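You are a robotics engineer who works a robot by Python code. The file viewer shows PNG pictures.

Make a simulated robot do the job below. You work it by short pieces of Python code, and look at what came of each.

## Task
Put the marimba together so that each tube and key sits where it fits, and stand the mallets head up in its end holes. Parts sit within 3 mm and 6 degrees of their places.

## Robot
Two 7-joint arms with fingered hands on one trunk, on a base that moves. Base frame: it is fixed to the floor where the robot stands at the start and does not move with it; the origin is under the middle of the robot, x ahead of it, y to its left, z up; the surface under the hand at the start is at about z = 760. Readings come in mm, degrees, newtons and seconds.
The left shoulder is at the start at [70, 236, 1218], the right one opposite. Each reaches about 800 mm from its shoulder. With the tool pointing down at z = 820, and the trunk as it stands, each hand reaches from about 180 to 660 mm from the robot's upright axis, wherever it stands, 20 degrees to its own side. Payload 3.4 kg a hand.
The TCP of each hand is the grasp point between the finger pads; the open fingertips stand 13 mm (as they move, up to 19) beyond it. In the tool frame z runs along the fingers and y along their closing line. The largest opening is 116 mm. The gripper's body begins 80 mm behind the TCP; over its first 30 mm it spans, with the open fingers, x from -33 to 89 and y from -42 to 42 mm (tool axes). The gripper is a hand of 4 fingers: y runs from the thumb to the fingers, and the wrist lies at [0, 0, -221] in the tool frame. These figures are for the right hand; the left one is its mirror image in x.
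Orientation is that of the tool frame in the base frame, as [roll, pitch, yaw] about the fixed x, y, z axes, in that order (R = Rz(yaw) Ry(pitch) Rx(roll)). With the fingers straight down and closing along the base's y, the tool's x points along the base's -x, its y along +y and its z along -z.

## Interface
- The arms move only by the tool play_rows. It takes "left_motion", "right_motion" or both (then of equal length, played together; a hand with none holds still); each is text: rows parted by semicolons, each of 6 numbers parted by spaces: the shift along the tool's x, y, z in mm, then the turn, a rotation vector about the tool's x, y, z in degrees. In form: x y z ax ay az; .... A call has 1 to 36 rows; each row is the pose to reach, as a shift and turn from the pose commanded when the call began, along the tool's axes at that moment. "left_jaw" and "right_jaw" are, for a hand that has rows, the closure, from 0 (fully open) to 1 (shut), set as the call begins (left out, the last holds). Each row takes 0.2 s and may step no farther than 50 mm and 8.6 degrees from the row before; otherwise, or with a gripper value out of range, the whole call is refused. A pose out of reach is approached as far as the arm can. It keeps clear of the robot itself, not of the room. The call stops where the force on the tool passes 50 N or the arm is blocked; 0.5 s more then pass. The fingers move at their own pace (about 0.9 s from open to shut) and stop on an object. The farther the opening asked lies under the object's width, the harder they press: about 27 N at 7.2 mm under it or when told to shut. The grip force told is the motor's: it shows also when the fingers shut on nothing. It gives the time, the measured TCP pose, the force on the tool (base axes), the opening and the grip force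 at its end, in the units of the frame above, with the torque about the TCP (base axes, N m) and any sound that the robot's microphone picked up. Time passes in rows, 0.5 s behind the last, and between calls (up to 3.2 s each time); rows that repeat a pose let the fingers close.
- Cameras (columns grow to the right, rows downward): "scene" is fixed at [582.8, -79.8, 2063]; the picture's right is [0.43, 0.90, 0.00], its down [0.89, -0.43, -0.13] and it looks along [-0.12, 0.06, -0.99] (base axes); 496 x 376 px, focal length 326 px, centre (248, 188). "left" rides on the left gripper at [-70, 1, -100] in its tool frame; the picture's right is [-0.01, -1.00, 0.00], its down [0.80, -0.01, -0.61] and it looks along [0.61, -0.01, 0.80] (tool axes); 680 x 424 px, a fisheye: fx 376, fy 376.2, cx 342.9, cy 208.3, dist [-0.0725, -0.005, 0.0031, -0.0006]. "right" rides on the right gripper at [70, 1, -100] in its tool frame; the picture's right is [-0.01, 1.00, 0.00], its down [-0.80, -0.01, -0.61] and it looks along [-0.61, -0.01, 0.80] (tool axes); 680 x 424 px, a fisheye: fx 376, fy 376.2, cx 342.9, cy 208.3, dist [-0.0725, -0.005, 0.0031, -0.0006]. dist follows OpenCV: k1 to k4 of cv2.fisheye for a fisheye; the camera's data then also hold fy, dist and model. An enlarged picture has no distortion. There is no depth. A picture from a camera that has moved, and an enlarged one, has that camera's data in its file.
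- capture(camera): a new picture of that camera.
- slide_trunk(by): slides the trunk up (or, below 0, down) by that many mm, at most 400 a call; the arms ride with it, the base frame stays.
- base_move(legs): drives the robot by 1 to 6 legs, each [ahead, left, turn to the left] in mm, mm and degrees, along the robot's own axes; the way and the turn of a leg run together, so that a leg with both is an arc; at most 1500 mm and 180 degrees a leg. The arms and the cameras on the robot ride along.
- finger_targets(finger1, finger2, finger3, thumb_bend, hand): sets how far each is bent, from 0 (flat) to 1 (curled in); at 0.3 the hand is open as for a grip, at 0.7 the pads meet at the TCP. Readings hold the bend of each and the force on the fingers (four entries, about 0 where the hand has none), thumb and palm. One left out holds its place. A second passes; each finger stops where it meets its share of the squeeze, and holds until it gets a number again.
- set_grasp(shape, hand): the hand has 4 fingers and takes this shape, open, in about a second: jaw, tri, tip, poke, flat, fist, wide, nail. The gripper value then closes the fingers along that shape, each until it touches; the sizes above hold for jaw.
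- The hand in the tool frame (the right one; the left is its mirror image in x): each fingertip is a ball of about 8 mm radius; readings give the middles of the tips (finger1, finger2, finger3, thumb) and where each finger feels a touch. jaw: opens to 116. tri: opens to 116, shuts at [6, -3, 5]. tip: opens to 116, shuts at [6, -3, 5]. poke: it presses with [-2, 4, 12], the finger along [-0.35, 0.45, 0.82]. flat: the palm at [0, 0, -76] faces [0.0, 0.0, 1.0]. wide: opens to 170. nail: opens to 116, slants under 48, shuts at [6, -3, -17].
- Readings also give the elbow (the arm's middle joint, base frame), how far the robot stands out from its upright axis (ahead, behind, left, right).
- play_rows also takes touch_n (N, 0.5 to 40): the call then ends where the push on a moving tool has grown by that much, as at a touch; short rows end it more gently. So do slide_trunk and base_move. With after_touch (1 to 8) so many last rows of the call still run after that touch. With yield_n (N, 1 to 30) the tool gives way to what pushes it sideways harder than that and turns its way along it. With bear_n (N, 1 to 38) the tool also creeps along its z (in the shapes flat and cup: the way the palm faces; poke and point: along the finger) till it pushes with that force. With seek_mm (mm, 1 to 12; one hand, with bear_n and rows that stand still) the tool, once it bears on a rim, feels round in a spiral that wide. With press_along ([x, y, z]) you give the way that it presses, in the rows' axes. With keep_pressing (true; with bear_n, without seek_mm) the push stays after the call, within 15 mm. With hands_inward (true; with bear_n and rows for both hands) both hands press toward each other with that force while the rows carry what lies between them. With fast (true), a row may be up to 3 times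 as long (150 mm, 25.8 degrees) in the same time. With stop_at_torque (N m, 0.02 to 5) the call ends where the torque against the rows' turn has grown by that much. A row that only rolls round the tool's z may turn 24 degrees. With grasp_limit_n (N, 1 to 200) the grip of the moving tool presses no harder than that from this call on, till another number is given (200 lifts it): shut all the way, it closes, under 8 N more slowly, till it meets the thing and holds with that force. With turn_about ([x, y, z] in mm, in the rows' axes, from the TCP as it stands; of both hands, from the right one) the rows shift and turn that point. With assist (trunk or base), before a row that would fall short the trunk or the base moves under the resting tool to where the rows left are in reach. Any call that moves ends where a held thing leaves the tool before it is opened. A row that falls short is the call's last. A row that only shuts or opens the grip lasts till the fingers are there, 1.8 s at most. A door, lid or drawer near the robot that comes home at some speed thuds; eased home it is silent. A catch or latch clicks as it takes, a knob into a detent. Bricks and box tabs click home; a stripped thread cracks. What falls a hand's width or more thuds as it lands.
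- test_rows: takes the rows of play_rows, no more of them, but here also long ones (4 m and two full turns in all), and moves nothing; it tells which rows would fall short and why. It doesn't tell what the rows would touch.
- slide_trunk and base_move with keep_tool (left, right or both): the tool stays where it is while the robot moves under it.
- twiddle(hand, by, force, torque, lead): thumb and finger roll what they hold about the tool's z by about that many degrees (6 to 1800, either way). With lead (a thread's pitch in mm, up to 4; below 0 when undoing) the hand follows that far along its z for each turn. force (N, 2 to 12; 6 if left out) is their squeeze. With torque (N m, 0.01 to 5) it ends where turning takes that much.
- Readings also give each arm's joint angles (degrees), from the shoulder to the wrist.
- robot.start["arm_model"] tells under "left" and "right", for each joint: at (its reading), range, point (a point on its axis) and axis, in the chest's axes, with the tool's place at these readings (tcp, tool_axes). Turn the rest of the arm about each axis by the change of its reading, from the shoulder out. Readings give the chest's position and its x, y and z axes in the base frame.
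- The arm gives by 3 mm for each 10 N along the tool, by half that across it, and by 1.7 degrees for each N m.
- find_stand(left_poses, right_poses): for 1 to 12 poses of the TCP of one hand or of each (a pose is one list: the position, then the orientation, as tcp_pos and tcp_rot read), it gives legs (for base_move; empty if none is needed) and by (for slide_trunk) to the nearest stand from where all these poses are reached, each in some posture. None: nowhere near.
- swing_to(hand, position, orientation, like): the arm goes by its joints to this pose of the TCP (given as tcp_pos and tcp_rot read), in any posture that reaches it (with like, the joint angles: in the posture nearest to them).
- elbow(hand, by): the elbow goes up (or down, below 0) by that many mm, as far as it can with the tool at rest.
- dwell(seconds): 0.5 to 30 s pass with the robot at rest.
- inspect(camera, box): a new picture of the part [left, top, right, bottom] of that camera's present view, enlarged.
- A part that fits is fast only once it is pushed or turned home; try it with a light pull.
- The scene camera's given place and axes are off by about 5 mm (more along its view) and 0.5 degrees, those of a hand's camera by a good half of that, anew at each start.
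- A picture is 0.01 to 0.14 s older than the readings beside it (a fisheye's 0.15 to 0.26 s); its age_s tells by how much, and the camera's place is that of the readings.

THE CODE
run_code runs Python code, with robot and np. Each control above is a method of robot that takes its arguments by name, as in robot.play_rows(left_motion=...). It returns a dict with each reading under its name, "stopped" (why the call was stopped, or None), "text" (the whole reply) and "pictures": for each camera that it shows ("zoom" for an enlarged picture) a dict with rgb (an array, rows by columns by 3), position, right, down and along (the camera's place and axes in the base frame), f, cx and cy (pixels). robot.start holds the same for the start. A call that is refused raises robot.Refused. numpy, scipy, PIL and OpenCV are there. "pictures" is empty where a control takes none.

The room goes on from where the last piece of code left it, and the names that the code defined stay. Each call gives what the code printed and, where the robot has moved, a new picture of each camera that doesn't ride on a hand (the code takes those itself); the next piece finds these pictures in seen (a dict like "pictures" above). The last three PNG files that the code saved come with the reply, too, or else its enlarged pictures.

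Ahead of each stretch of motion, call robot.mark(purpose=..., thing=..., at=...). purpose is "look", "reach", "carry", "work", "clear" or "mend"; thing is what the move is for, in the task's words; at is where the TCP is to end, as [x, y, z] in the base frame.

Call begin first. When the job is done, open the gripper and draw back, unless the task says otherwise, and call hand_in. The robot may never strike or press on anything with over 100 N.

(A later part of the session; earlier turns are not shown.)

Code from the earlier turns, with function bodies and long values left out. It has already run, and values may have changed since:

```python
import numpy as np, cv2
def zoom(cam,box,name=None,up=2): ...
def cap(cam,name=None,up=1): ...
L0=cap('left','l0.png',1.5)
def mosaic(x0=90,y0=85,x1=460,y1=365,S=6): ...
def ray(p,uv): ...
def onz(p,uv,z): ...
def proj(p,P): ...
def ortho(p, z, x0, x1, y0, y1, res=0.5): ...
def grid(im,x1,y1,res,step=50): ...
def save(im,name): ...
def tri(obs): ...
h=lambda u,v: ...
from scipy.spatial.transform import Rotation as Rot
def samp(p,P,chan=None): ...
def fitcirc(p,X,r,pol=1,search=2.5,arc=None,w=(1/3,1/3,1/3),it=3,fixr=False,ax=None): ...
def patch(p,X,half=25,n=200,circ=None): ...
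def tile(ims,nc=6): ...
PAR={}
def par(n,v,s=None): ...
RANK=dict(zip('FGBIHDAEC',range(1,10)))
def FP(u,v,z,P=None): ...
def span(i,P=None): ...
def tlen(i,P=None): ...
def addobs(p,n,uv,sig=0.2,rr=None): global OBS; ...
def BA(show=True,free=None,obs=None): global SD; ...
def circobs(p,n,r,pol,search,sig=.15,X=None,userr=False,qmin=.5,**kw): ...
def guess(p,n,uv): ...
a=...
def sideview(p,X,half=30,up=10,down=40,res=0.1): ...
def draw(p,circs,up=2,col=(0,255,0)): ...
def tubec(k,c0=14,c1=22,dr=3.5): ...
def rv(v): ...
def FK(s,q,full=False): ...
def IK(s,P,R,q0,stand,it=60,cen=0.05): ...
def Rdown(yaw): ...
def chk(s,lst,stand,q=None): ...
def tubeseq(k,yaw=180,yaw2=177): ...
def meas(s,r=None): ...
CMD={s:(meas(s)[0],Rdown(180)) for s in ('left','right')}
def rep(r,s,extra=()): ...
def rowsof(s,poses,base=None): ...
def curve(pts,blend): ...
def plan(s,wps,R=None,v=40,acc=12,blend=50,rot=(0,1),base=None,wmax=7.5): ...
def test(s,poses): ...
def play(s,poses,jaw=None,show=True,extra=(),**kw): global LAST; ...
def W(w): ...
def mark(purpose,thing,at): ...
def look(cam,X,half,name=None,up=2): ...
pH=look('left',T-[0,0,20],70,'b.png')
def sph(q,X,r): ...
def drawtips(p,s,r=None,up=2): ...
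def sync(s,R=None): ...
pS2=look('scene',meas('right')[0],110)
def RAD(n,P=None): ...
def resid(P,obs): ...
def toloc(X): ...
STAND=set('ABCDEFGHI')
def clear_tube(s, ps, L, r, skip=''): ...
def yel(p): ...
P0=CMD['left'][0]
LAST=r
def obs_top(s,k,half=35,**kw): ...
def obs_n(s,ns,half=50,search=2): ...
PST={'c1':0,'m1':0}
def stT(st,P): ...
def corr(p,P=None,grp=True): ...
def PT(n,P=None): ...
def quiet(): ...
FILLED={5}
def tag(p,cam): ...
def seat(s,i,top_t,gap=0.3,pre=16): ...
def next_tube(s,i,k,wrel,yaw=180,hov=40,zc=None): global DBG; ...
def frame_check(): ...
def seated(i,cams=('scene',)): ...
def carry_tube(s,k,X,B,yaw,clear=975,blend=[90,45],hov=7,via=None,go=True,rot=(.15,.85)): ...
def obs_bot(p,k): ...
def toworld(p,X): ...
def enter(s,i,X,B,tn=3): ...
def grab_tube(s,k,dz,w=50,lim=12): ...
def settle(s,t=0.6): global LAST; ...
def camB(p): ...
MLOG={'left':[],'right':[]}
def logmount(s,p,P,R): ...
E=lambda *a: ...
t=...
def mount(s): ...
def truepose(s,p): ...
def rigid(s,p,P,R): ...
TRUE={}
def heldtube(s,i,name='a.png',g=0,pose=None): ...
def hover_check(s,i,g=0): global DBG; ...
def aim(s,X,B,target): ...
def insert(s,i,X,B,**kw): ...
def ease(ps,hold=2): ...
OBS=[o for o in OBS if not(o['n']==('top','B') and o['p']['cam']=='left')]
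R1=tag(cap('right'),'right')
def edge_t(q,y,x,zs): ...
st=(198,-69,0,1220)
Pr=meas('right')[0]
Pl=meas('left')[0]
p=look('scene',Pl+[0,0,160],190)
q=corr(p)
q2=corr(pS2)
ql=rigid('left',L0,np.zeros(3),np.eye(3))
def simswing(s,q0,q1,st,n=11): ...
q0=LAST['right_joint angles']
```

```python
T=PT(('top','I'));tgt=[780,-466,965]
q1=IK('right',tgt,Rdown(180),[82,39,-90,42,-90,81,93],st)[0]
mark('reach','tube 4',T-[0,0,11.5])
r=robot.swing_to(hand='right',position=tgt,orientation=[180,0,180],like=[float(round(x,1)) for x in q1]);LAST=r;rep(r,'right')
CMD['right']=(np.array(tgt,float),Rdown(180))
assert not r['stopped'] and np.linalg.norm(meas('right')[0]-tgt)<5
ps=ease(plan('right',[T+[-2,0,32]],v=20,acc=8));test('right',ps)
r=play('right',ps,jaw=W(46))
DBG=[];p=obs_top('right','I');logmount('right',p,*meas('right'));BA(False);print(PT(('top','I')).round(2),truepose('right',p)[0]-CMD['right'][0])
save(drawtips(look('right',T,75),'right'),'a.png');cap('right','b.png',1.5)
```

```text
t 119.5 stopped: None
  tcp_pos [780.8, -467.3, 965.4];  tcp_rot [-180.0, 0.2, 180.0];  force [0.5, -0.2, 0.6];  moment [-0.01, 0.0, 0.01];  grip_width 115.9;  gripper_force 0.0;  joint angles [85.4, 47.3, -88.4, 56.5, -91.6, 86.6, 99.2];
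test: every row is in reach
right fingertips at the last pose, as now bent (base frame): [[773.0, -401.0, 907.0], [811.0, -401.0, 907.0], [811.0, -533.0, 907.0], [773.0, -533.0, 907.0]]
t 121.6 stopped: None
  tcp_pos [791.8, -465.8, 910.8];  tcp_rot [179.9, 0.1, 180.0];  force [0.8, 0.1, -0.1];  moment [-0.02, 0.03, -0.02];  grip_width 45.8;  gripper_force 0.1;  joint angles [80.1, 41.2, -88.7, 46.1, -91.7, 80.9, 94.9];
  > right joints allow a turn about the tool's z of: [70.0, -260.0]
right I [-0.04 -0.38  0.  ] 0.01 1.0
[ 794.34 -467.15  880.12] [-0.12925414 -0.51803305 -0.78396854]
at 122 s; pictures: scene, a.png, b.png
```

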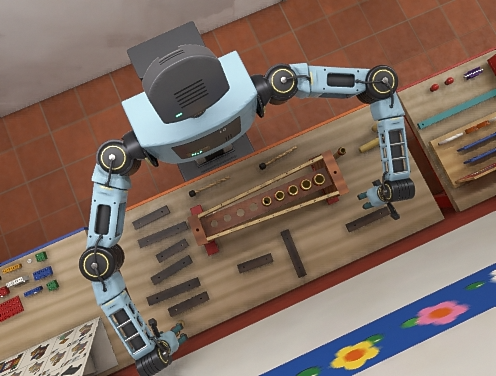

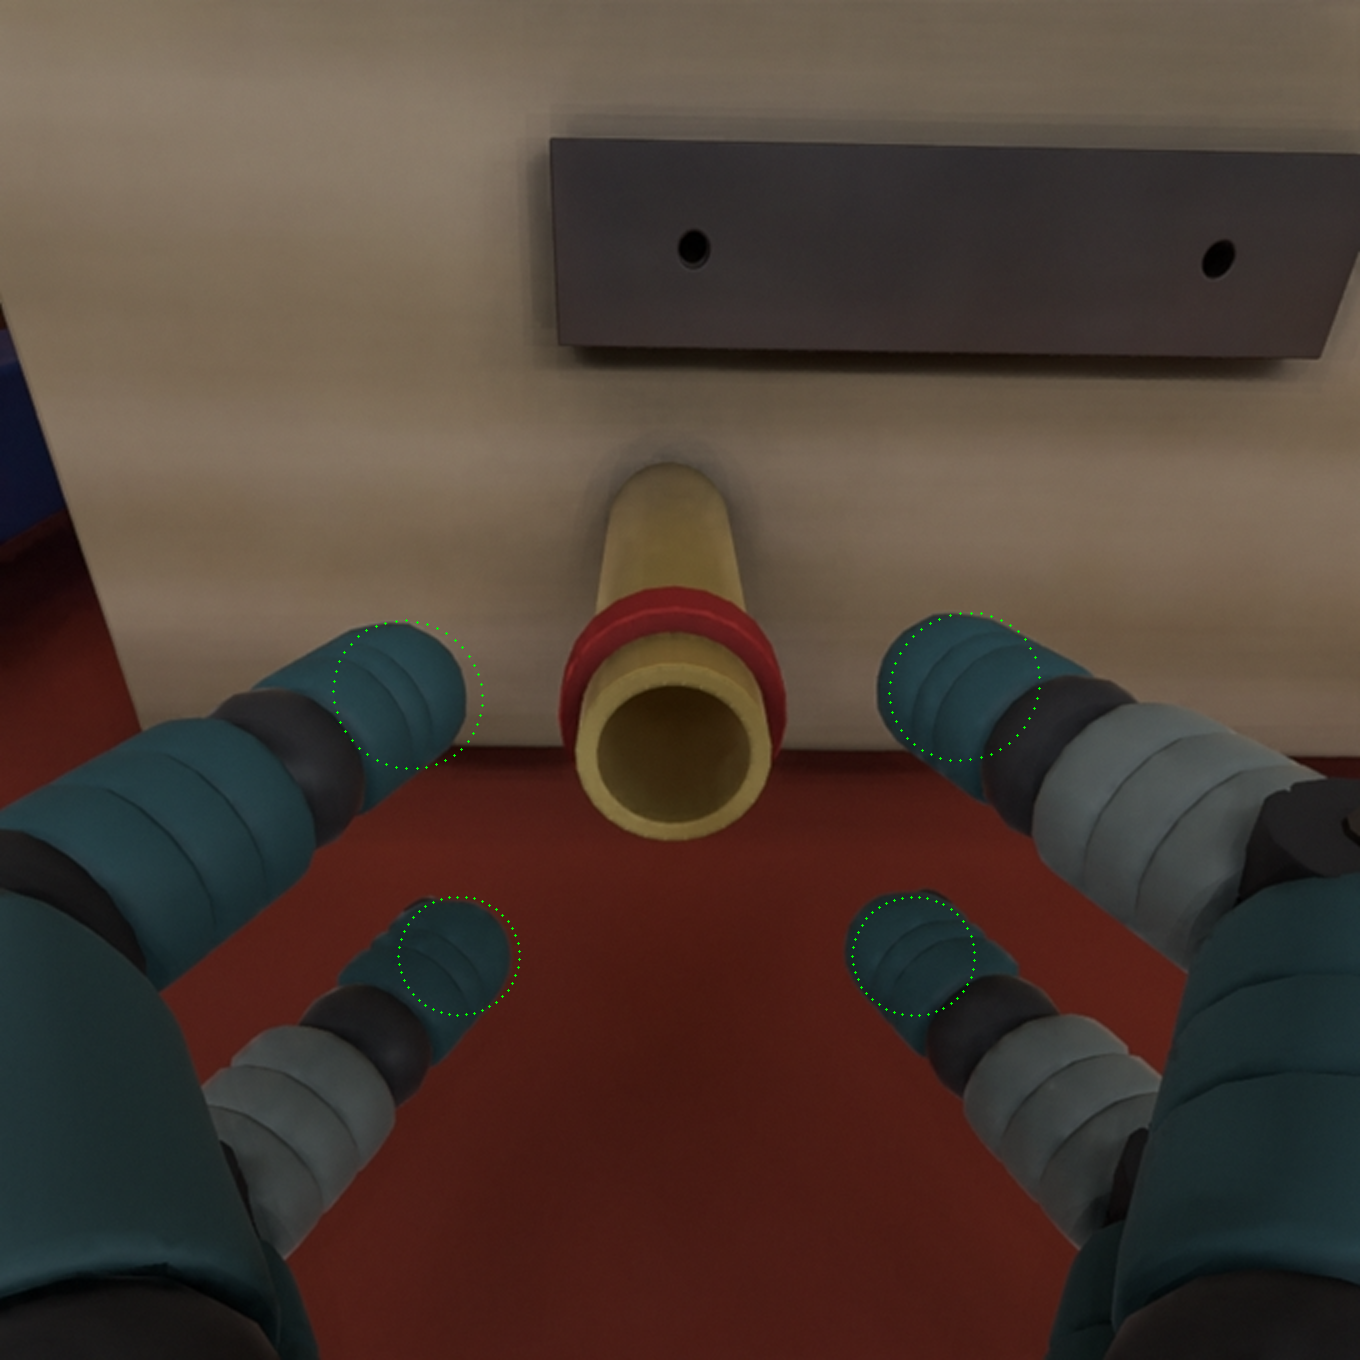

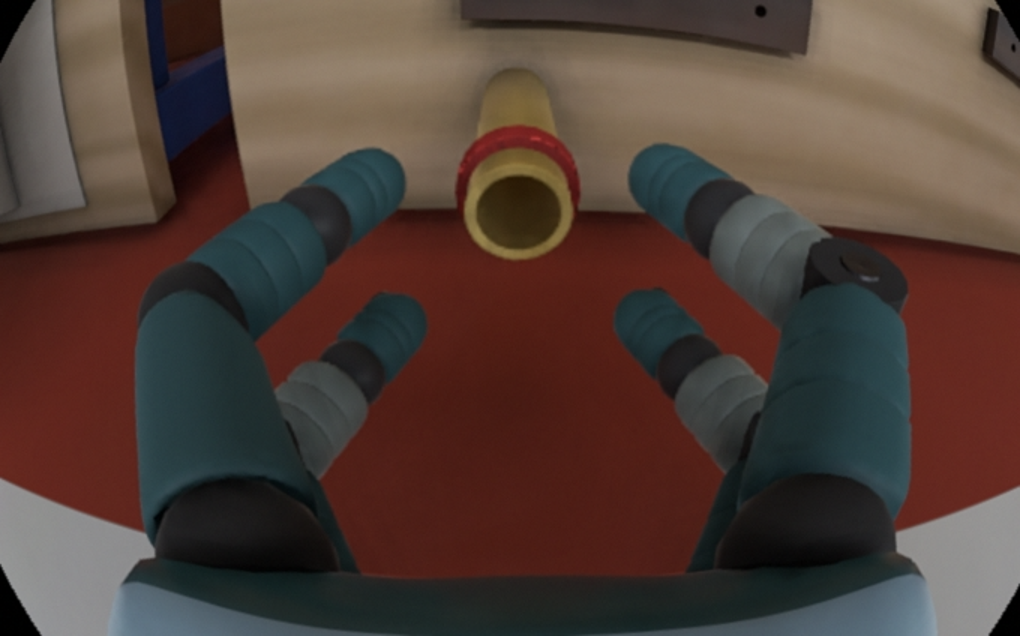

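```python
def nominal(s,p):
    sg=-1 if s=='left' else 1;B0=Rot.from_matrix([b for _,b in MLOG[s]]).mean().as_matrix()
    q=dict(p);q.update(position=np.array([70.*sg,1,-100]),right=B0[:,0],down=B0[:,1],along=B0[:,2],grp=None,st=1);return q
def toolpt(s,p,name,X,sig,uv):
    par('P'+name,X,sig);PST[name]=1;addobs(nominal(s,p),('pt',name),uv,.1)
pt_=look('right',T,75)
toolpt('right',pt_,'r1',[19,0,5],[1.2,.25,1.2],h(672,690));toolpt('right',pt_,'r2',[-19,0,5],[1.2,.25,1.2],h(678.5,955))
OBS=[o for o in OBS if o['n']!=('pt','m1')]
toolpt('left',pH,'l1',[-19,0,5],[1.2,.25,1.2],h(647,880));toolpt('left',pH,'l2',[19,0,5],[1.2,.25,1.2],h(647.5,1218))
obs_n('right',[('kh','d',1),('kh','d',-1)],90,2.5)
BA()
def grab_tube(s,k,dz,p,w=46,lim=12):
    T=PT(('top',k));G=T+[0,0,dz];off=CMD[s][0]-truepose(s,p)[0]
    ps=plan(s,[G+off+[0,0,28],G+off],v=20,acc=7,blend=20)
    mark('reach','tube %d'%RANK[k],G)
    r=play(s,ps,jaw=W(w),show=False);e=meas(s)[0]-G;print('at',e.round(2),r['stopped'],r[s+'_force'])
    assert not r['stopped'] and np.abs(e).max()<3.5
    r=play(s,[(CMD[s][0]-.4*e,CMD[s][1])]*8,jaw=1.0,grasp_limit_n=lim,extra=('fingertips','finger forces'));print(r.get(s+'_touch'),'err',(meas(s)[0]-G).round(2))
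    return r
r=grab_tube('right','I',-11.5,p)
X,B=heldtube('right',4,g=11.5)
```

```text
right ('kh', 'd', 1) [-0.03 -0.05  0.  ] 0.07 1.0
right ('kh', 'd', -1) [0.05 0.1  0.  ] 0.14 0.8
cam_scene [ 4.5   0.64 -5.73 -0.12 -0.18  0.06] +- [0.98 1.14 0.86 0.05 0.04 0.06]
cam_left [ 1.89  0.8  -5.75  0.11 -0.12  0.16] +- [0.22 0.62 0.75 0.08 0.06 0.06]
cam_right [-1.44  3.31  2.68 -0.24 -0.14  0.24] +- [0.24 0.68 0.82 0.09 0.08 0.08]
fr [525.08  22.26  -3.06] +- [0.58 0.26 0.05]
fz [919.67 947.72 966.27 948.  ] +- [ 0.77  0.77  0.78 10.  ]
fs [110.07   5.51 258.01] +- [0.08 0.02 0.09]
zt [761.56] +- [1.02]
kt [10.07] +- [0.68]
tl [127.55   9.01] +- [0.73 0.05]
tr [11.91  0.75] +- [0.02 0.01]
hr [15.66  0.74] +- [0.03 0.01]
st0 [-0.06  0.16 -0.01] +- [0.24 0.24 0.03]
st1 [ 0. -0.  0.] +- [0.01 0.01 0.  ]
rms 0.39 n 159 bad []
at [-0.61  0.22 -0.3 ] None [-0.5, 0.2, -0.8]
t 126.2 stopped: None
  tcp_pos [794.4, -467.3, 868.1];  tcp_rot [-180.0, 0.1, 180.0];  force [0.9, 0.1, 0.1];  moment [0.0, 0.01, -0.01];  grip_width 14.4;  gripper_force 12.4;  joint angles [75.7, 36.7, -88.7, 38.1, -91.3, 76.3, 91.4];  fingertips [[18.9, 12.4, 4.1], [-18.9, 13.7, 3.4], [-18.5, -13.5, 4.1], [19.1, -13.2, 2.6]];  finger forces [11.5, 11.4, 11.4, 0.0, 9.9, 0.1];
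  > right joints allow a turn about the tool's z of: [80.0, -260.0]
[[15.6, 9.6, 4.0], [-14.5, 9.5, 4.2], [-15.3, -10.5, 3.9], [15.1, -8.0, 2.9]] err [-0.61  0.12 -0.5 ]
top tool [  0.68   0.45 -13.37] q 1.00  foot tool [  0.35  -1.55 106.59] q 0.88 tilt [-0.26  0.95] foot-hole [ 271.83 -441.17 -158.16] true-cmd [-1.05 -0.18 -1.37] true-read [0. 0. 0.]
at 126 s; pictures: scene, a.png
```

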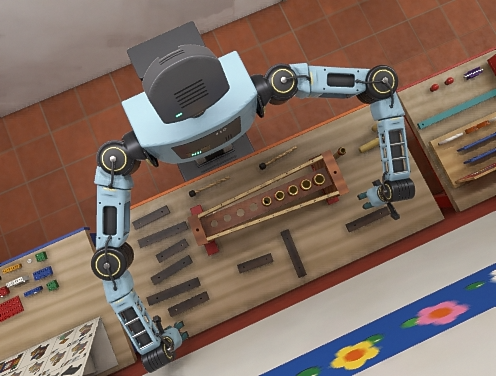

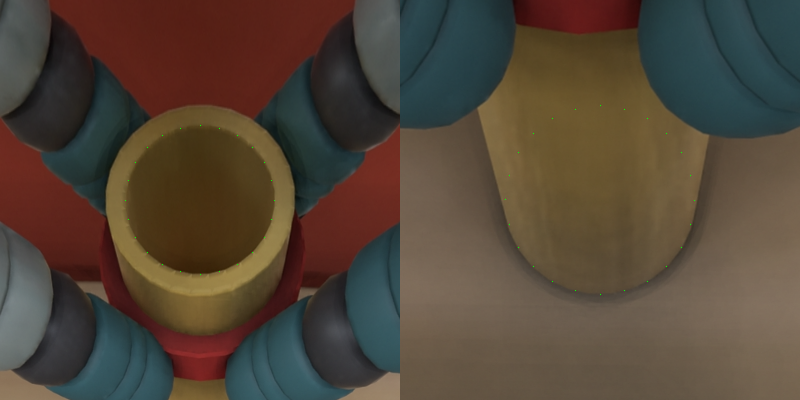

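```python
def carry_tube(s,k,X,B,yaw,clear=975,blend=[90,45],hov=8,via=None,go=True,rot=(.15,.85),lead=(0,0)):
    i=RANK[k];Hh=PT(('hole',i));P,R=TRUE[s];Pc,Rc=CMD[s]
    ft=R.T@(B-P);axt=R.T@(X-B);axt/=np.linalg.norm(axt)
    R1=Rdown(yaw);R1=rv(np.cross(R1@axt,[0,0,1]))@R1
    P1=Hh+[0,0,hov]-R1@ft+(Pc-P)*.5;zc=clear+ft[2]
    wps=([Pc+[0,0,45]] if any(lead) else [])+[np.r_[Pc[:2]+lead,zc]]+([np.r_[v,zc] for v in via] if via else [])+[np.r_[P1[:2],zc],P1]
    ps=[(Pc+[0,0,2],Rc)];ps+=ease(plan(s,wps,R=R1,blend=blend,rot=rot,acc=10,base=ps[0],wmax=8.3))
    cl=clear_tube(s,ps,ft[2],RAD(('top',k))+3,k);print(len(ps),cl);t=test(s,ps)
    if not go: return ps
    if 'every row is in reach' not in t['text'] or min(cl.values())<9: raise Exception('not run')
    mark('carry','tube %d'%i,Hh+[0,0,22]);r=play(s,ps,extra=('fingertips','finger forces'));STAND.discard(k);return r
ps=carry_tube('right','I',X,B,357,clear=988,blend=[30,110,40],lead=(-110,130),rot=(.12,.97),go=False)
for P,R in ps: print(P.round(0),np.round(np.degrees(np.arctan2(R[1,0],R[0,0]))%360),'maxx',max((P+R@np.array(c))[0] for c in [(89,15,-100),(89,-15,-100),(-52,12,-110),(-52,-12,-110),(30,52,-40),(-30,52,-40),(30,-52,-40),(-30,-52,-40)]).round(0))
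```

```text
41 {'rail': np.float64(22.0), 'end': np.float64(54.5)}
test: every row is in reach
right fingertips at the last pose, as now bent (base frame): [[541.0, -41.0, 1034.0], [503.0, -39.0, 1034.0], [504.0, -12.0, 1034.0], [542.0, -16.0, 1035.0]]
[ 795. -467.  871.] 180.0 maxx 847.0
[ 795. -467.  875.] 180.0 maxx 847.0
[ 795. -467.  883.] 180.0 maxx 847.0
[ 795. -466.  896.] 180.0 maxx 847.0
[ 792. -463.  914.] 180.0 maxx 844.0
[ 785. -454.  932.] 180.0 maxx 837.0
[ 775. -443.  947.] 181.0 maxx 828.0
[ 766. -433.  962.] 185.0 maxx 819.0
[ 757. -422.  978.] 189.0 maxx 810.0
[ 748. -411.  993.] 194.0 maxx 801.0
[ 738. -400. 1008.] 199.0 maxx 792.0
[ 729. -389. 1023.] 205.0 maxx 782.0
[ 720. -377. 1037.] 212.0 maxx 773.0
[ 710. -364. 1050.] 219.0 maxx 766.0
[ 700. -349. 1061.] 226.0 maxx 758.0
[ 689. -334. 1071.] 233.0 maxx 749.0
[ 679. -318. 1079.] 241.0 maxx 739.0
[ 669. -301. 1085.] 249.0 maxx 728.0
[ 658. -284. 1090.] 257.0 maxx 716.0
[ 648. -266. 1093.] 265.0 maxx 703.0
[ 638. -248. 1094.] 273.0 maxx 692.0
[ 629. -229. 1095.] 281.0 maxx 686.0
[ 619. -211. 1095.] 289.0 maxx 678.0
[ 609. -192. 1095.] 297.0 maxx 669.0
[ 599. -174. 1095.] 304.0 maxx 663.0
[ 590. -155. 1095.] 312.0 maxx 661.0
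[ 580. -137. 1095.] 319.0 maxx 657.0
[ 570. -119. 1095.] 326.0 maxx 653.0
[ 561. -100. 1095.] 332.0 maxx 647.0
[ 551.  -82. 1095.] 338.0 maxx 639.0
[ 541.  -63. 1095.] 344.0 maxx 631.0
[ 532.  -45. 1091.] 349.0 maxx 622.0
[ 525.  -32. 1078.] 353.0 maxx 615.0
[ 522.  -28. 1060.] 356.0 maxx 612.0
[ 522.  -27. 1046.] 357.0 maxx 612.0
[ 522.  -27. 1038.] 357.0 maxx 612.0
[ 522.  -27. 1036.] 357.0 maxx 612.0
[ 522.  -27. 1035.] 357.0 maxx 612.0
[ 522.  -27. 1035.] 357.0 maxx 612.0
[ 522.  -27. 1035.] 357.0 maxx 612.0
[ 522.  -27. 1035.] 357.0 maxx 612.0
at 126 s; pictures: scene
```

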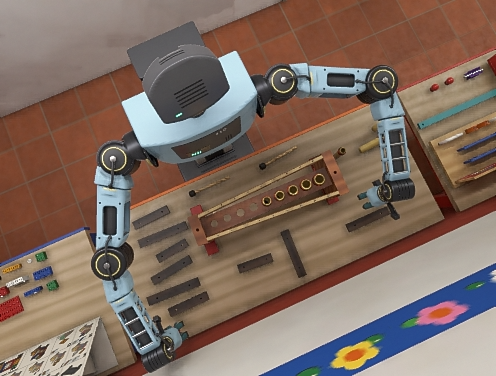

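```python
def plan(s,wps,R=None,v=40,acc=12,blend=50,rot=(0,1),base=None,wmax=7.5):
    P0,R0=base or CMD[s];R=R0 if R is None else R
    c,d=curve([P0]+list(wps),blend);L=d[-1];w=Rot.from_matrix(R0.T@R).as_rotvec();ang=np.degrees(np.linalg.norm(w));sm=.5 if ang<45 else .08
    for n in range(2,200):
        st=np.minimum(np.minimum(np.arange(1,n+1)-.4,np.arange(n,0,-1)-.4)*acc,v)
        if st.sum()<L and n<199: continue
        f=np.cumsum(st)/st.sum();g=np.clip((f-rot[0])/(rot[1]-rot[0]),0,1)
        if ang>=45:
            # even turning rate over the rows that lie inside the stretch
            a=(f<=rot[0]).sum();b=min((f<rot[1]).sum()+1,n);m=max(b-a,1);u=np.minimum(np.minimum(np.arange(1,m+1),np.arange(m,0,-1))*.5,1)
            g=np.r_[np.zeros(a),np.cumsum(u)/u.sum(),np.ones(n)][:n]
        elif rot!=(0,1): g=(1-sm)*g+sm*g*g*(3-2*g)
        if np.abs(np.diff(np.r_[0,g])).max()*ang<=wmax: break
    return [(np.array([np.interp(x*L,d,c[:,k]) for k in range(3)]),R0@rv(w*y)) for x,y in zip(f,g)]
ps=carry_tube('right','I',X,B,357,clear=988,blend=[30,110,40],lead=(-110,130),rot=(.10,.97),go=False)
mx=max(max((P+R@np.array(c))[0] for c in [(89,15,-100),(89,-15,-100),(-52,12,-110),(-52,-12,-110),(30,52,-40),(-30,52,-40),(30,-52,-40),(-30,-52,-40)]) for P,R in ps);print(mx)
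assert len(ps)<=36 and mx<849
r=carry_tube('right','I',X,B,357,clear=988,blend=[30,110,40],lead=(-110,130),rot=(.10,.97))
X,B=hover_check('right',4,g=13)
```

```text
34 {'rail': np.float64(22.0), 'end': np.float64(54.5)}
test: every row is in reach
right fingertips at the last pose, as now bent (base frame): [[541.0, -41.0, 1031.0], [503.0, -39.0, 1031.0], [504.0, -12.0, 1031.0], [542.0, -16.0, 1032.0]]
847.4492963211644
34 {'rail': np.float64(22.0), 'end': np.float64(54.5)}
test: every row is in reach
right fingertips at the last pose, as now bent (base frame): [[541.0, -41.0, 1031.0], [503.0, -39.0, 1031.0], [504.0, -12.0, 1031.0], [542.0, -16.0, 1032.0]]
t 134.6 stopped: None
  tcp_pos [522.2, -27.6, 1033.7];  tcp_rot [179.2, 0.1, -3.0];  force [0.0, -0.6, -0.1];  moment [-0.01, -0.01, 0.01];  grip_width 14.5;  gripper_force 12.2;  joint angles [93.1, 11.1, -85.4, 110.2, -85.3, 94.5, 12.4];  fingertips [[19.3, 13.1, 2.8], [-18.9, 13.7, 3.4], [-18.8, -13.1, 4.6], [19.5, -12.3, 4.2]];  finger forces [12.2, 14.0, 14.1, 0.1, 13.8, 0.0];
  > right joints allow a turn about the tool's z of: [160.0, -180.0]
[(1, [1.14, 0.26], 0.99), (2, [1.18, 0.23], 0.86), (3, [1.03, 0.33], 0.88), ('mh', [1.18, 0.22], 0.99)]
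fr [525.35  22.27  -3.06] [919.65 947.7  966.25 948.  ]
top tool [  0.3    0.08 -13.69] q 0.98  foot tool [ -0.6   -0.22 106.32] q 0.85 tilt [0.62 0.65] foot-hole [-2.78 -0.83  7.83] true-cmd [-1.45  0.11 -1.16] true-read [-1.35  0.38  0.09]
at 135 s; pictures: scene, a.png
```

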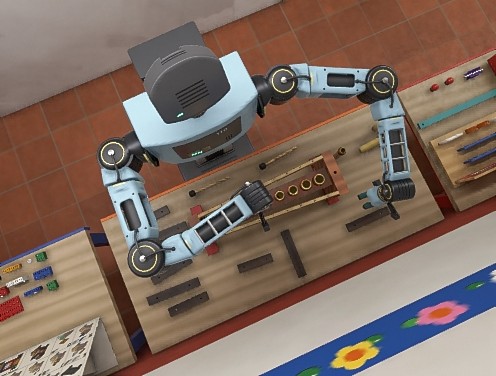

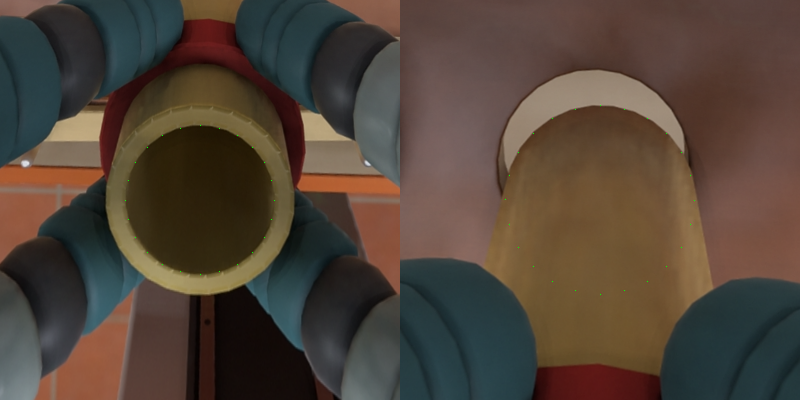

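```python
dz=insert('right',4,X,B,gap=5.6,pre=18)
assert dz<8
mark('clear','tube 4',CMD['right'][0]+[0,0,50]);r=play('right',[CMD['right']],jaw=W(26),show=False);FILLED.add(4)
def keypose(k,yawnear):
    x,y,a=PAR['K'+k];a=a+180*np.round((yawnear-a)/180);return np.array([x,y,PAR['zt'][0]]),a
K,a=keypose('g',270);P0=CMD['right'][0]
ps=ease(plan('right',[np.r_[P0[:2],1005],np.r_[K[:2],1005],K+[0,0,70]],R=Rdown(a),blend=[35,60],rot=(.12,.8),wmax=8));print(len(ps));t=test('right',ps)
assert 'every row is in reach' in t['text']
mark('reach','key 1',K+[0,0,14]);r=play('right',ps)
frame_check();seated(4);cap('right','a.png',1.5)
```

```text
t 137.0 stopped: stopped in row 8 (right hand): the force on the tool changed by as much as was asked; the commanded pose now lies on the row's line, as far along as the tool got
  tcp_pos [523.2, -28.0, 1018.5];  tcp_rot [179.6, -0.6, -2.9];  force [-0.7, 0.0, -0.4];  moment [0.02, 0.05, -0.01];  grip_width 14.6;  gripper_force 12.6;  joint angles [91.8, 11.5, -87.2, 110.8, -87.9, 92.7, 12.4];  finger forces [12.5, 14.2, 14.3, 0.0, 13.8, 0.0];
  > right joints allow a turn about the tool's z of: [160.0, -180.0]
  > stopped in row 8 (right hand): the force on the tool changed by as much as was asked; the commanded pose now lies on the row's line, as far along as the tool got
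cmd-meas [0. 0. 0.]
Traceback (most recent call last):
  File "code59", line 2, in <module>
    dz=insert('right',4,X,B,gap=5.6,pre=18)
  File "code48", line 50, in insert
    if r['stopped']: raise Exception('touched at entry')
                     ^^^^^^^^^^^^^^^^^^^^^^^^^^^^^^^^^^^
Exception: touched at entry
at 137 s; pictures: scene
```

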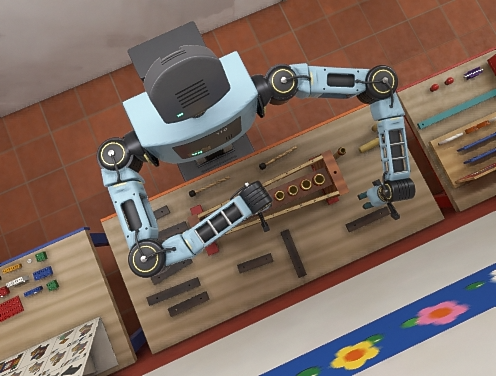

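```python
P,R=TRUE['right'];top_t=R.T@(X-P)
look('right',PT(('hole',4)),40,'a.png',1);print(top_t);frame_check()
```

```text
[  0.30403646   0.07694091 -13.68519824]
frame [([0.98, 3.01], np.float64(0.27)), ([-0.04, -0.0], np.float64(1.0))]
at 137 s; pictures: a.png
```

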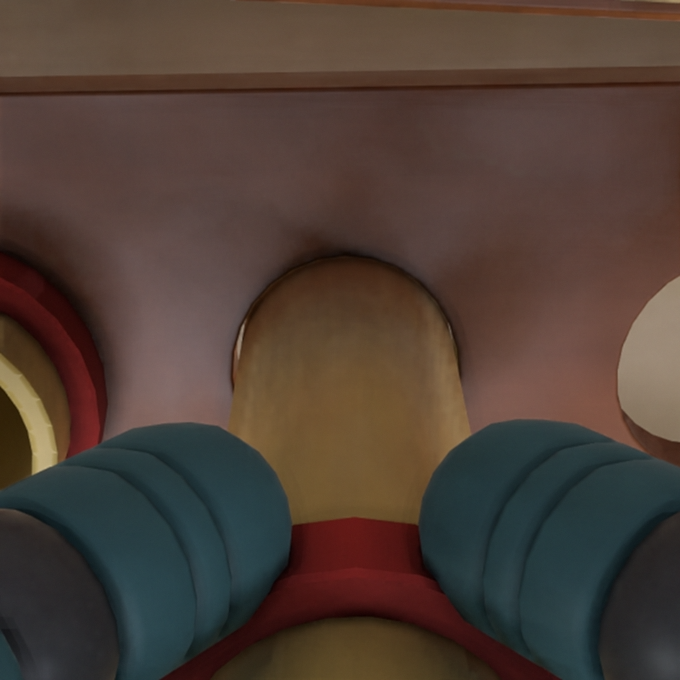

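```python
r=seat('right',4,top_t,gap=5.6,pre=18);P,R=meas('right');dz=(P+R@top_t)[2]-PT(('hole',4))[2]-22;print('gap',dz)
assert dz<8
mark('clear','tube 4',CMD['right'][0]+[0,0,50]);r=play('right',[CMD['right']],jaw=W(26),show=False);FILLED.add(4)
def keypose(k,yawnear):
    x,y,a=PAR['K'+k];a=a+180*np.round((yawnear-a)/180);return np.array([x,y,PAR['zt'][0]]),a
K,a=keypose('g',270);P0=CMD['right'][0]
ps=ease(plan('right',[np.r_[P0[:2],1005],np.r_[K[:2],1005],K+[0,0,70]],R=Rdown(a),blend=[35,60],rot=(.12,.8),wmax=8));print(len(ps));t=test('right',ps)
assert 'every row is in reach' in t['text']
mark('reach','key 1',K+[0,0,14]);r=play('right',ps)
frame_check();seated(4);cap('right','a.png',1.5)
```

```text
pre [ 0.37 -0.14 18.54] [-0.8, -0.1, -0.6] None
t 140.6 stopped: None
  tcp_pos [522.5, -28.7, 933.0];  tcp_rot [179.6, -0.6, -2.9];  force [-0.3, -0.1, 0.7];  moment [-0.01, 0.0, 0.0];  grip_width 14.5;  gripper_force 11.9;  joint angles [84.6, 11.2, -96.7, 109.9, -98.3, 85.0, 12.4];  finger forces [12.2, 14.2, 14.1, 0.0, 13.8, 0.0];
  > right joints allow a turn about the tool's z of: [160.0, -180.0]
from goal [-0.03 -1.04 -0.56]
gap 5.037513162392656
23
test: every row is in reach
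right fingertips at the last pose, as now bent (base frame): [[514.0, -404.0, 827.0], [510.0, -367.0, 827.0], [548.0, -364.0, 827.0], [550.0, -402.0, 827.0]]
t 146.8 stopped: None
  tcp_pos [529.6, -384.5, 831.7];  tcp_rot [179.9, 0.1, -85.4];  force [-0.1, 0.3, 0.1];  moment [-0.02, -0.02, 0.0];  grip_width 25.8;  gripper_force 0.0;  joint angles [73.5, 81.5, -106.3, 125.2, -112.3, 65.2, 44.4];
  > right joints allow a turn about the tool's z of: [120.0, -210.0]
frame [([-0.17, -0.05], np.float64(1.0)), ([-0.04, -0.01], np.float64(0.99))]
seated 4 scene [0.44 0.09] -0.01 0.91
at 147 s; pictures: scene, a.png
```

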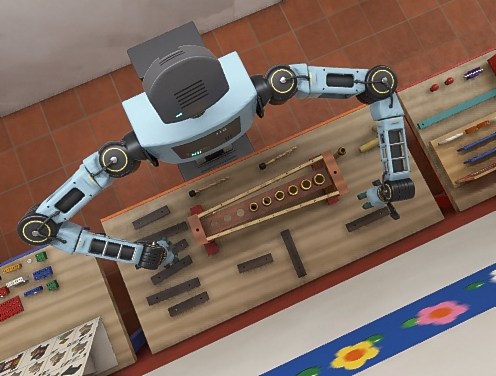

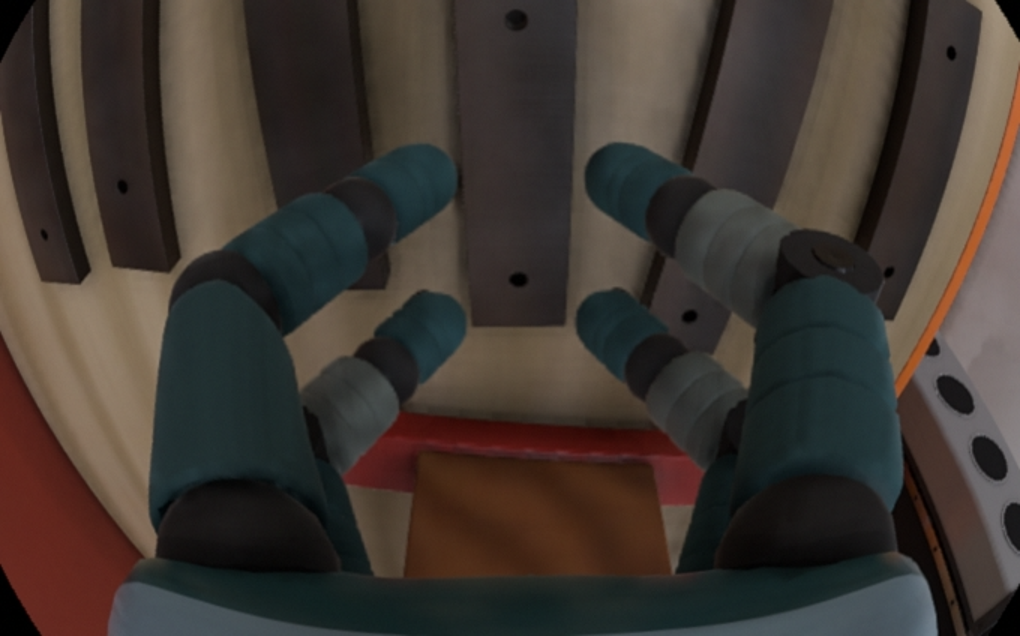

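```python
T=PT(('top','G'));P0=CMD['left'][0]
ps=ease(plan('left',[(P0+T)/2*[1,1,0]+[0,0,945],T+[0,0,70],T+[0,0,36]],R=Rdown(180),blend=[120,30]));print(len(ps));t=test('left',ps)
assert 'every row is in reach' in t['text']
mark('reach','tube 2',T-[0,0,11]);r=play('left',ps,jaw=W(44))
DBG=[];p=obs_top('left','G');logmount('left',p,*meas('left'));BA(False);print(PT(('top','G')).round(2),truepose('left',p)[0]-CMD['left'][0])
cap('left','a.png',1.5);zoom('scene',[325,105,425,215],'b.png');
```

```text
16
test: every row is in reach
left fingertips at the last pose, as now bent (base frame): [[457.0, 589.0, 892.0], [419.0, 589.0, 892.0], [419.0, 551.0, 892.0], [457.0, 551.0, 893.0]]
t 150.5 stopped: None
  tcp_pos [438.6, 570.0, 896.4];  tcp_rot [-179.7, -0.1, -179.9];  force [-0.4, -0.2, -1.4];  moment [-0.02, 0.04, 0.01];  grip_width 44.0;  gripper_force 0.1;  joint angles [75.0, 111.9, -99.2, 89.8, -83.7, 67.1, -113.9];
  > left joints allow a turn about the tool's z of: [50.0, -280.0]
left G [-0.88 -0.62  0.  ] 0.05 1.0
[439.47 569.52 862.1 ] [-2.45642373 -0.08839389 -2.38254096]
at 151 s; pictures: scene, a.png, b.png
```

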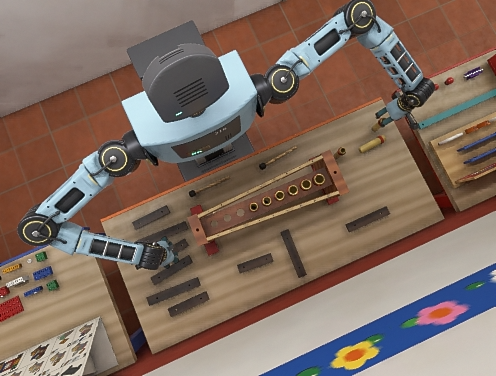

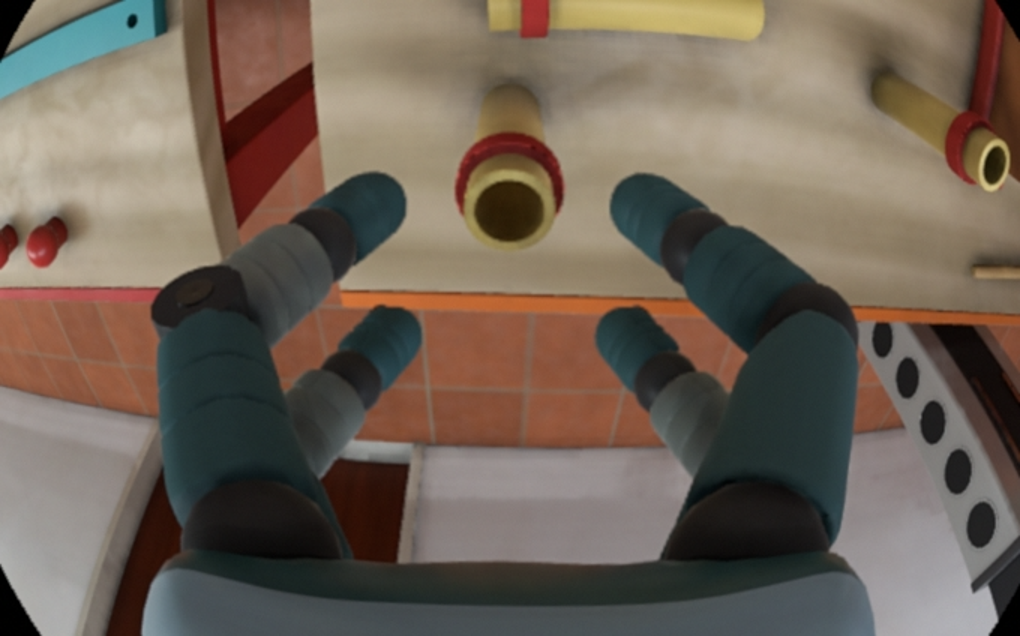

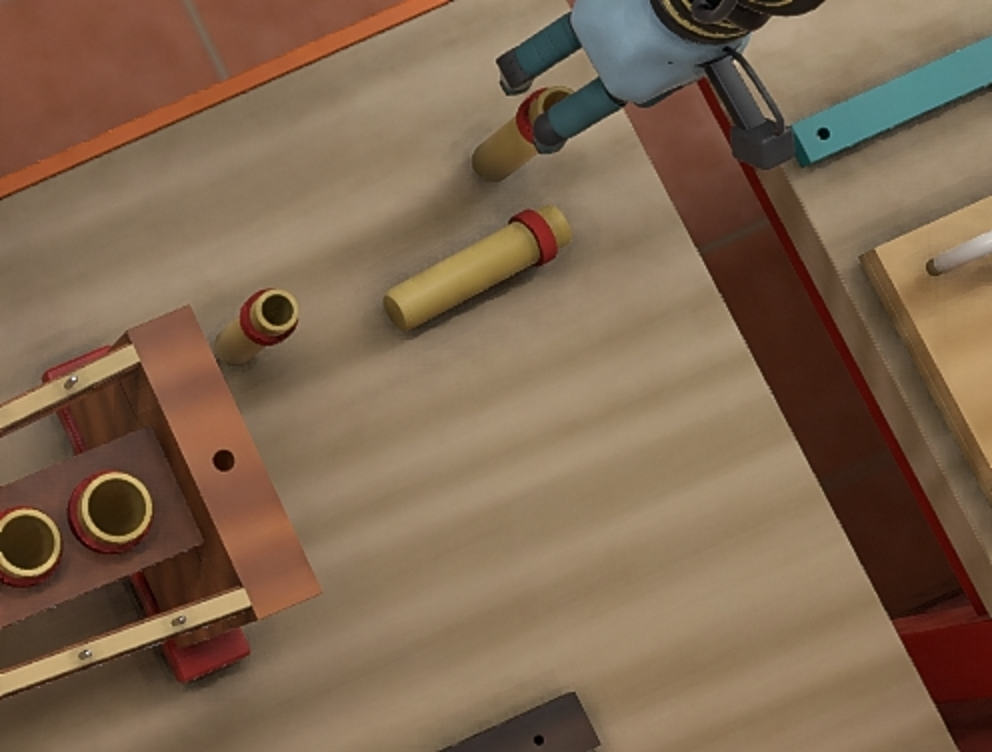

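```python
pB1=look('left',[500,520,777],90,'b.png');pB2=look('scene',[500,520,777],165)
save(np.hstack([grid(ortho(corr(x),777,460,540,450,600,0.2),540,600,0.2,10) for x in (pB1,pB2)]),'c.png')
r=grab_tube('left','G',-10.5,p,w=44)
X,B=heldtube('left',2,g=12)
assert min(np.array(r['left_finger forces'])[[0,1,2,4]])>4
r=carry_tube('left','G',X,B,177,clear=992,blend=[90,40])
X,B=hover_check('left',2,g=12)
```

```text
at [ 0.53 -0.32  0.2 ] None [0.0, 0.2, -0.6]
t 155.1 stopped: None
  tcp_pos [440.5, 569.7, 852.0];  tcp_rot [-179.7, -0.1, -179.9];  force [-0.1, 0.0, 0.8];  moment [0.03, -0.01, 0.01];  grip_width 8.8;  gripper_force 8.3;  joint angles [75.2, 107.5, -106.8, 86.1, -82.4, 59.7, -114.1];  fingertips [[-18.8, 11.1, 4.0], [18.7, 10.4, 3.6], [19.0, -8.6, 4.0], [-19.5, -11.0, 4.7]];  finger forces [9.7, 7.0, 9.7, 0.0, 7.1, 0.0];
  > left joints allow a turn about the tool's z of: [50.0, -280.0]
[[-14.1, 10.0, 4.6], [14.4, 5.8, 3.7], [14.9, -7.2, 4.0], [-15.6, -8.2, 3.5]] err [1.03 0.18 0.4 ]
top tool [ -1.38  -0.4  -11.25] q 0.83  foot tool [-3.000e-02  1.510e+00  9.069e+01] q 0.97 tilt [ 0.86 -0.78] foot-hole [ -76.99  698.29 -158.36] true-cmd [-1.21 -0.03 -1.9 ] true-read [0. 0. 0.]
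33 {'rail': np.float64(26.0), 'end': np.float64(45.0)}
test: left hand would fall short: row 17, 18 (row 17: joint 4 at its end (1 is at the shoulder); short by 10.0 mm and 0.0 degrees; another posture of the arm reaches the last pose; with assist the robot looks for a place from which the rows are in reach)
left fingertips at the last pose, as now bent (base frame): [[535.0, -116.0, 1017.0], [497.0, -116.0, 1016.0], [496.0, -135.0, 1017.0], [534.0, -139.0,
Traceback (most recent call last):
  File "code63", line 7, in <module>
    r=carry_tube('left','G',X,B,177,clear=992,blend=[90,40])
  File "code57", line 11, in carry_tube
    if 'every row is in reach' not in t['text'] or min(cl.values())<9: raise Exception('not run')
                                                                       ^^^^^^^^^^^^^^^^^^^^^^^^^^
Exception: not run
at 155 s; pictures: scene, b.png, c.png, a.png
```

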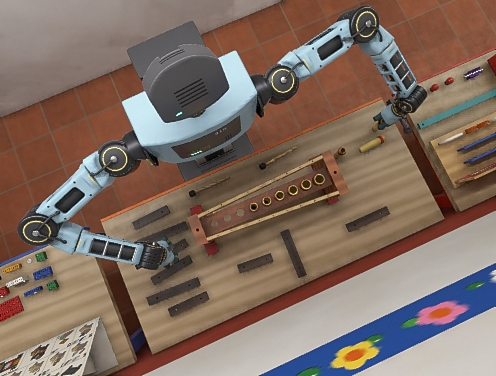

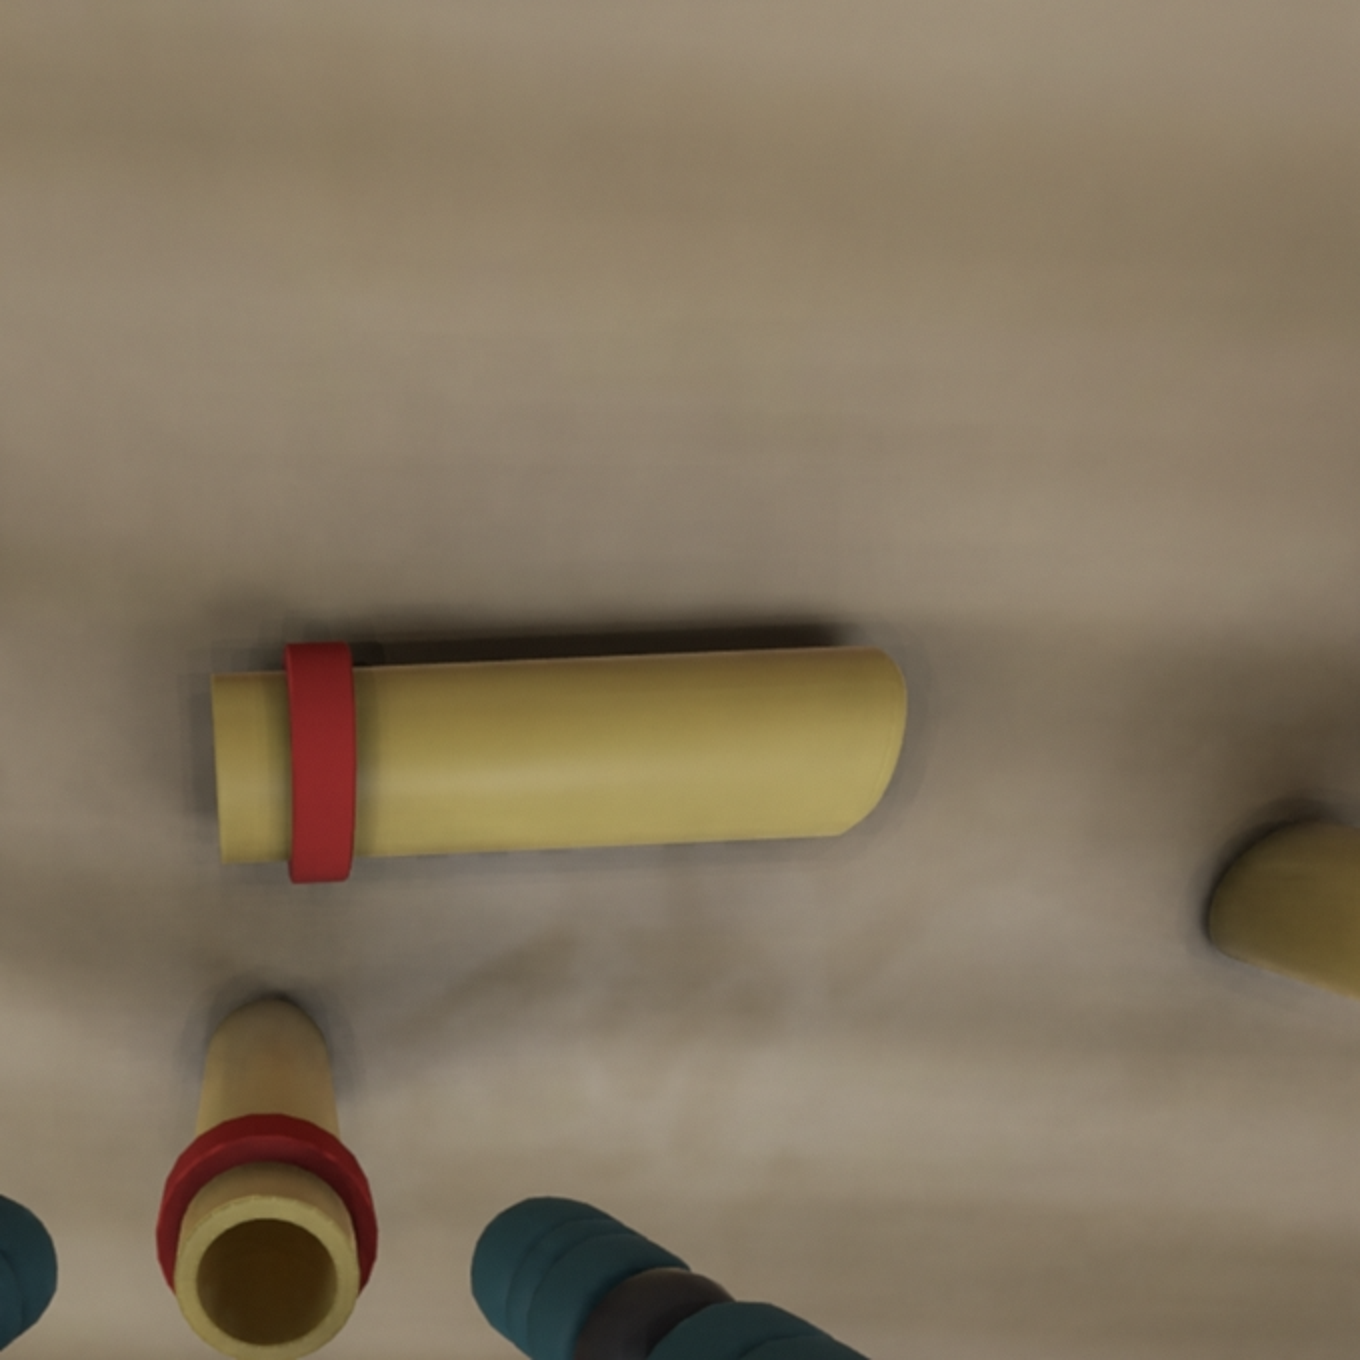

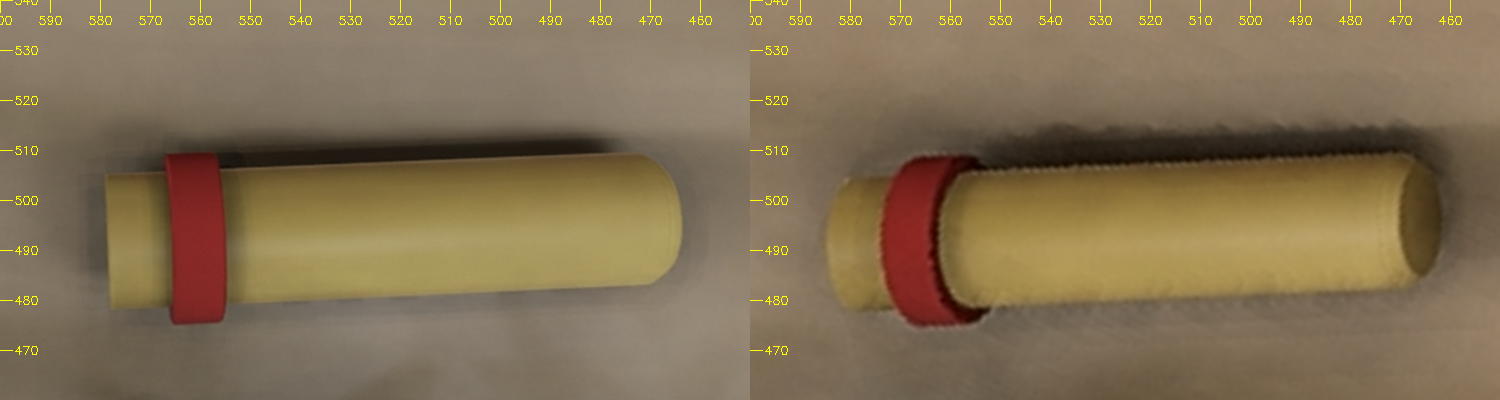

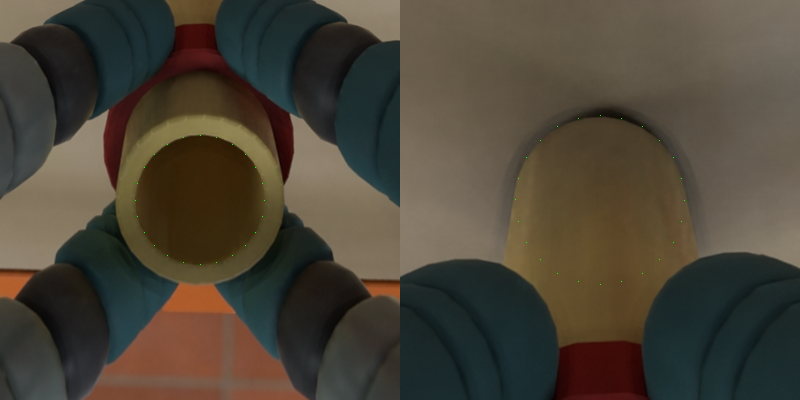

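```python
r=carry_tube('left','G',X,B,177,clear=992,blend=[90,120,40],via=[(530,270)])
X,B=hover_check('left',2,g=12)
```

```text
33 {'rail': np.float64(26.5), 'end': np.float64(45.0)}
test: every row is in reach
left fingertips at the last pose, as now bent (base frame): [[535.0, -116.0, 1017.0], [497.0, -116.0, 1016.0], [496.0, -135.0, 1017.0], [534.0, -139.0, 1017.0]]
t 163.3 stopped: None
  tcp_pos [516.1, -126.6, 1020.6];  tcp_rot [-178.7, 0.8, 177.3];  force [0.3, 0.5, 0.3];  moment [-0.03, 0.02, 0.01];  grip_width 8.6;  gripper_force 8.2;  joint angles [91.0, 9.5, -85.9, 110.5, -88.6, 92.4, 8.3];  fingertips [[-19.5, 10.2, 2.3], [19.4, 9.3, 3.3], [18.9, -8.3, 4.1], [-19.1, -10.1, 3.1]];  finger forces [13.9, 10.1, 14.7, 0.0, 11.1, 0.0];
  > left joints allow a turn about the tool's z of: [180.0, -160.0]
[(1, [-0.25, 0.51], 0.84), (3, [-0.37, 1.22], 0.91), ('mh', [-0.48, 0.04], 1.0)]
fr [525.31  22.27  -3.04] [919.69 947.75 966.29 948.  ]
top tool [ -1.25  -0.28 -11.82] q 1.00  foot tool [-1.43  1.57 90.36] q 0.93 tilt [-0.84  0.44] foot-hole [0.56 0.97 9.65] true-cmd [-1.42  1.54  0.37] true-read [-0.77  0.87 -0.92]
at 163 s; pictures: scene, a.png
```

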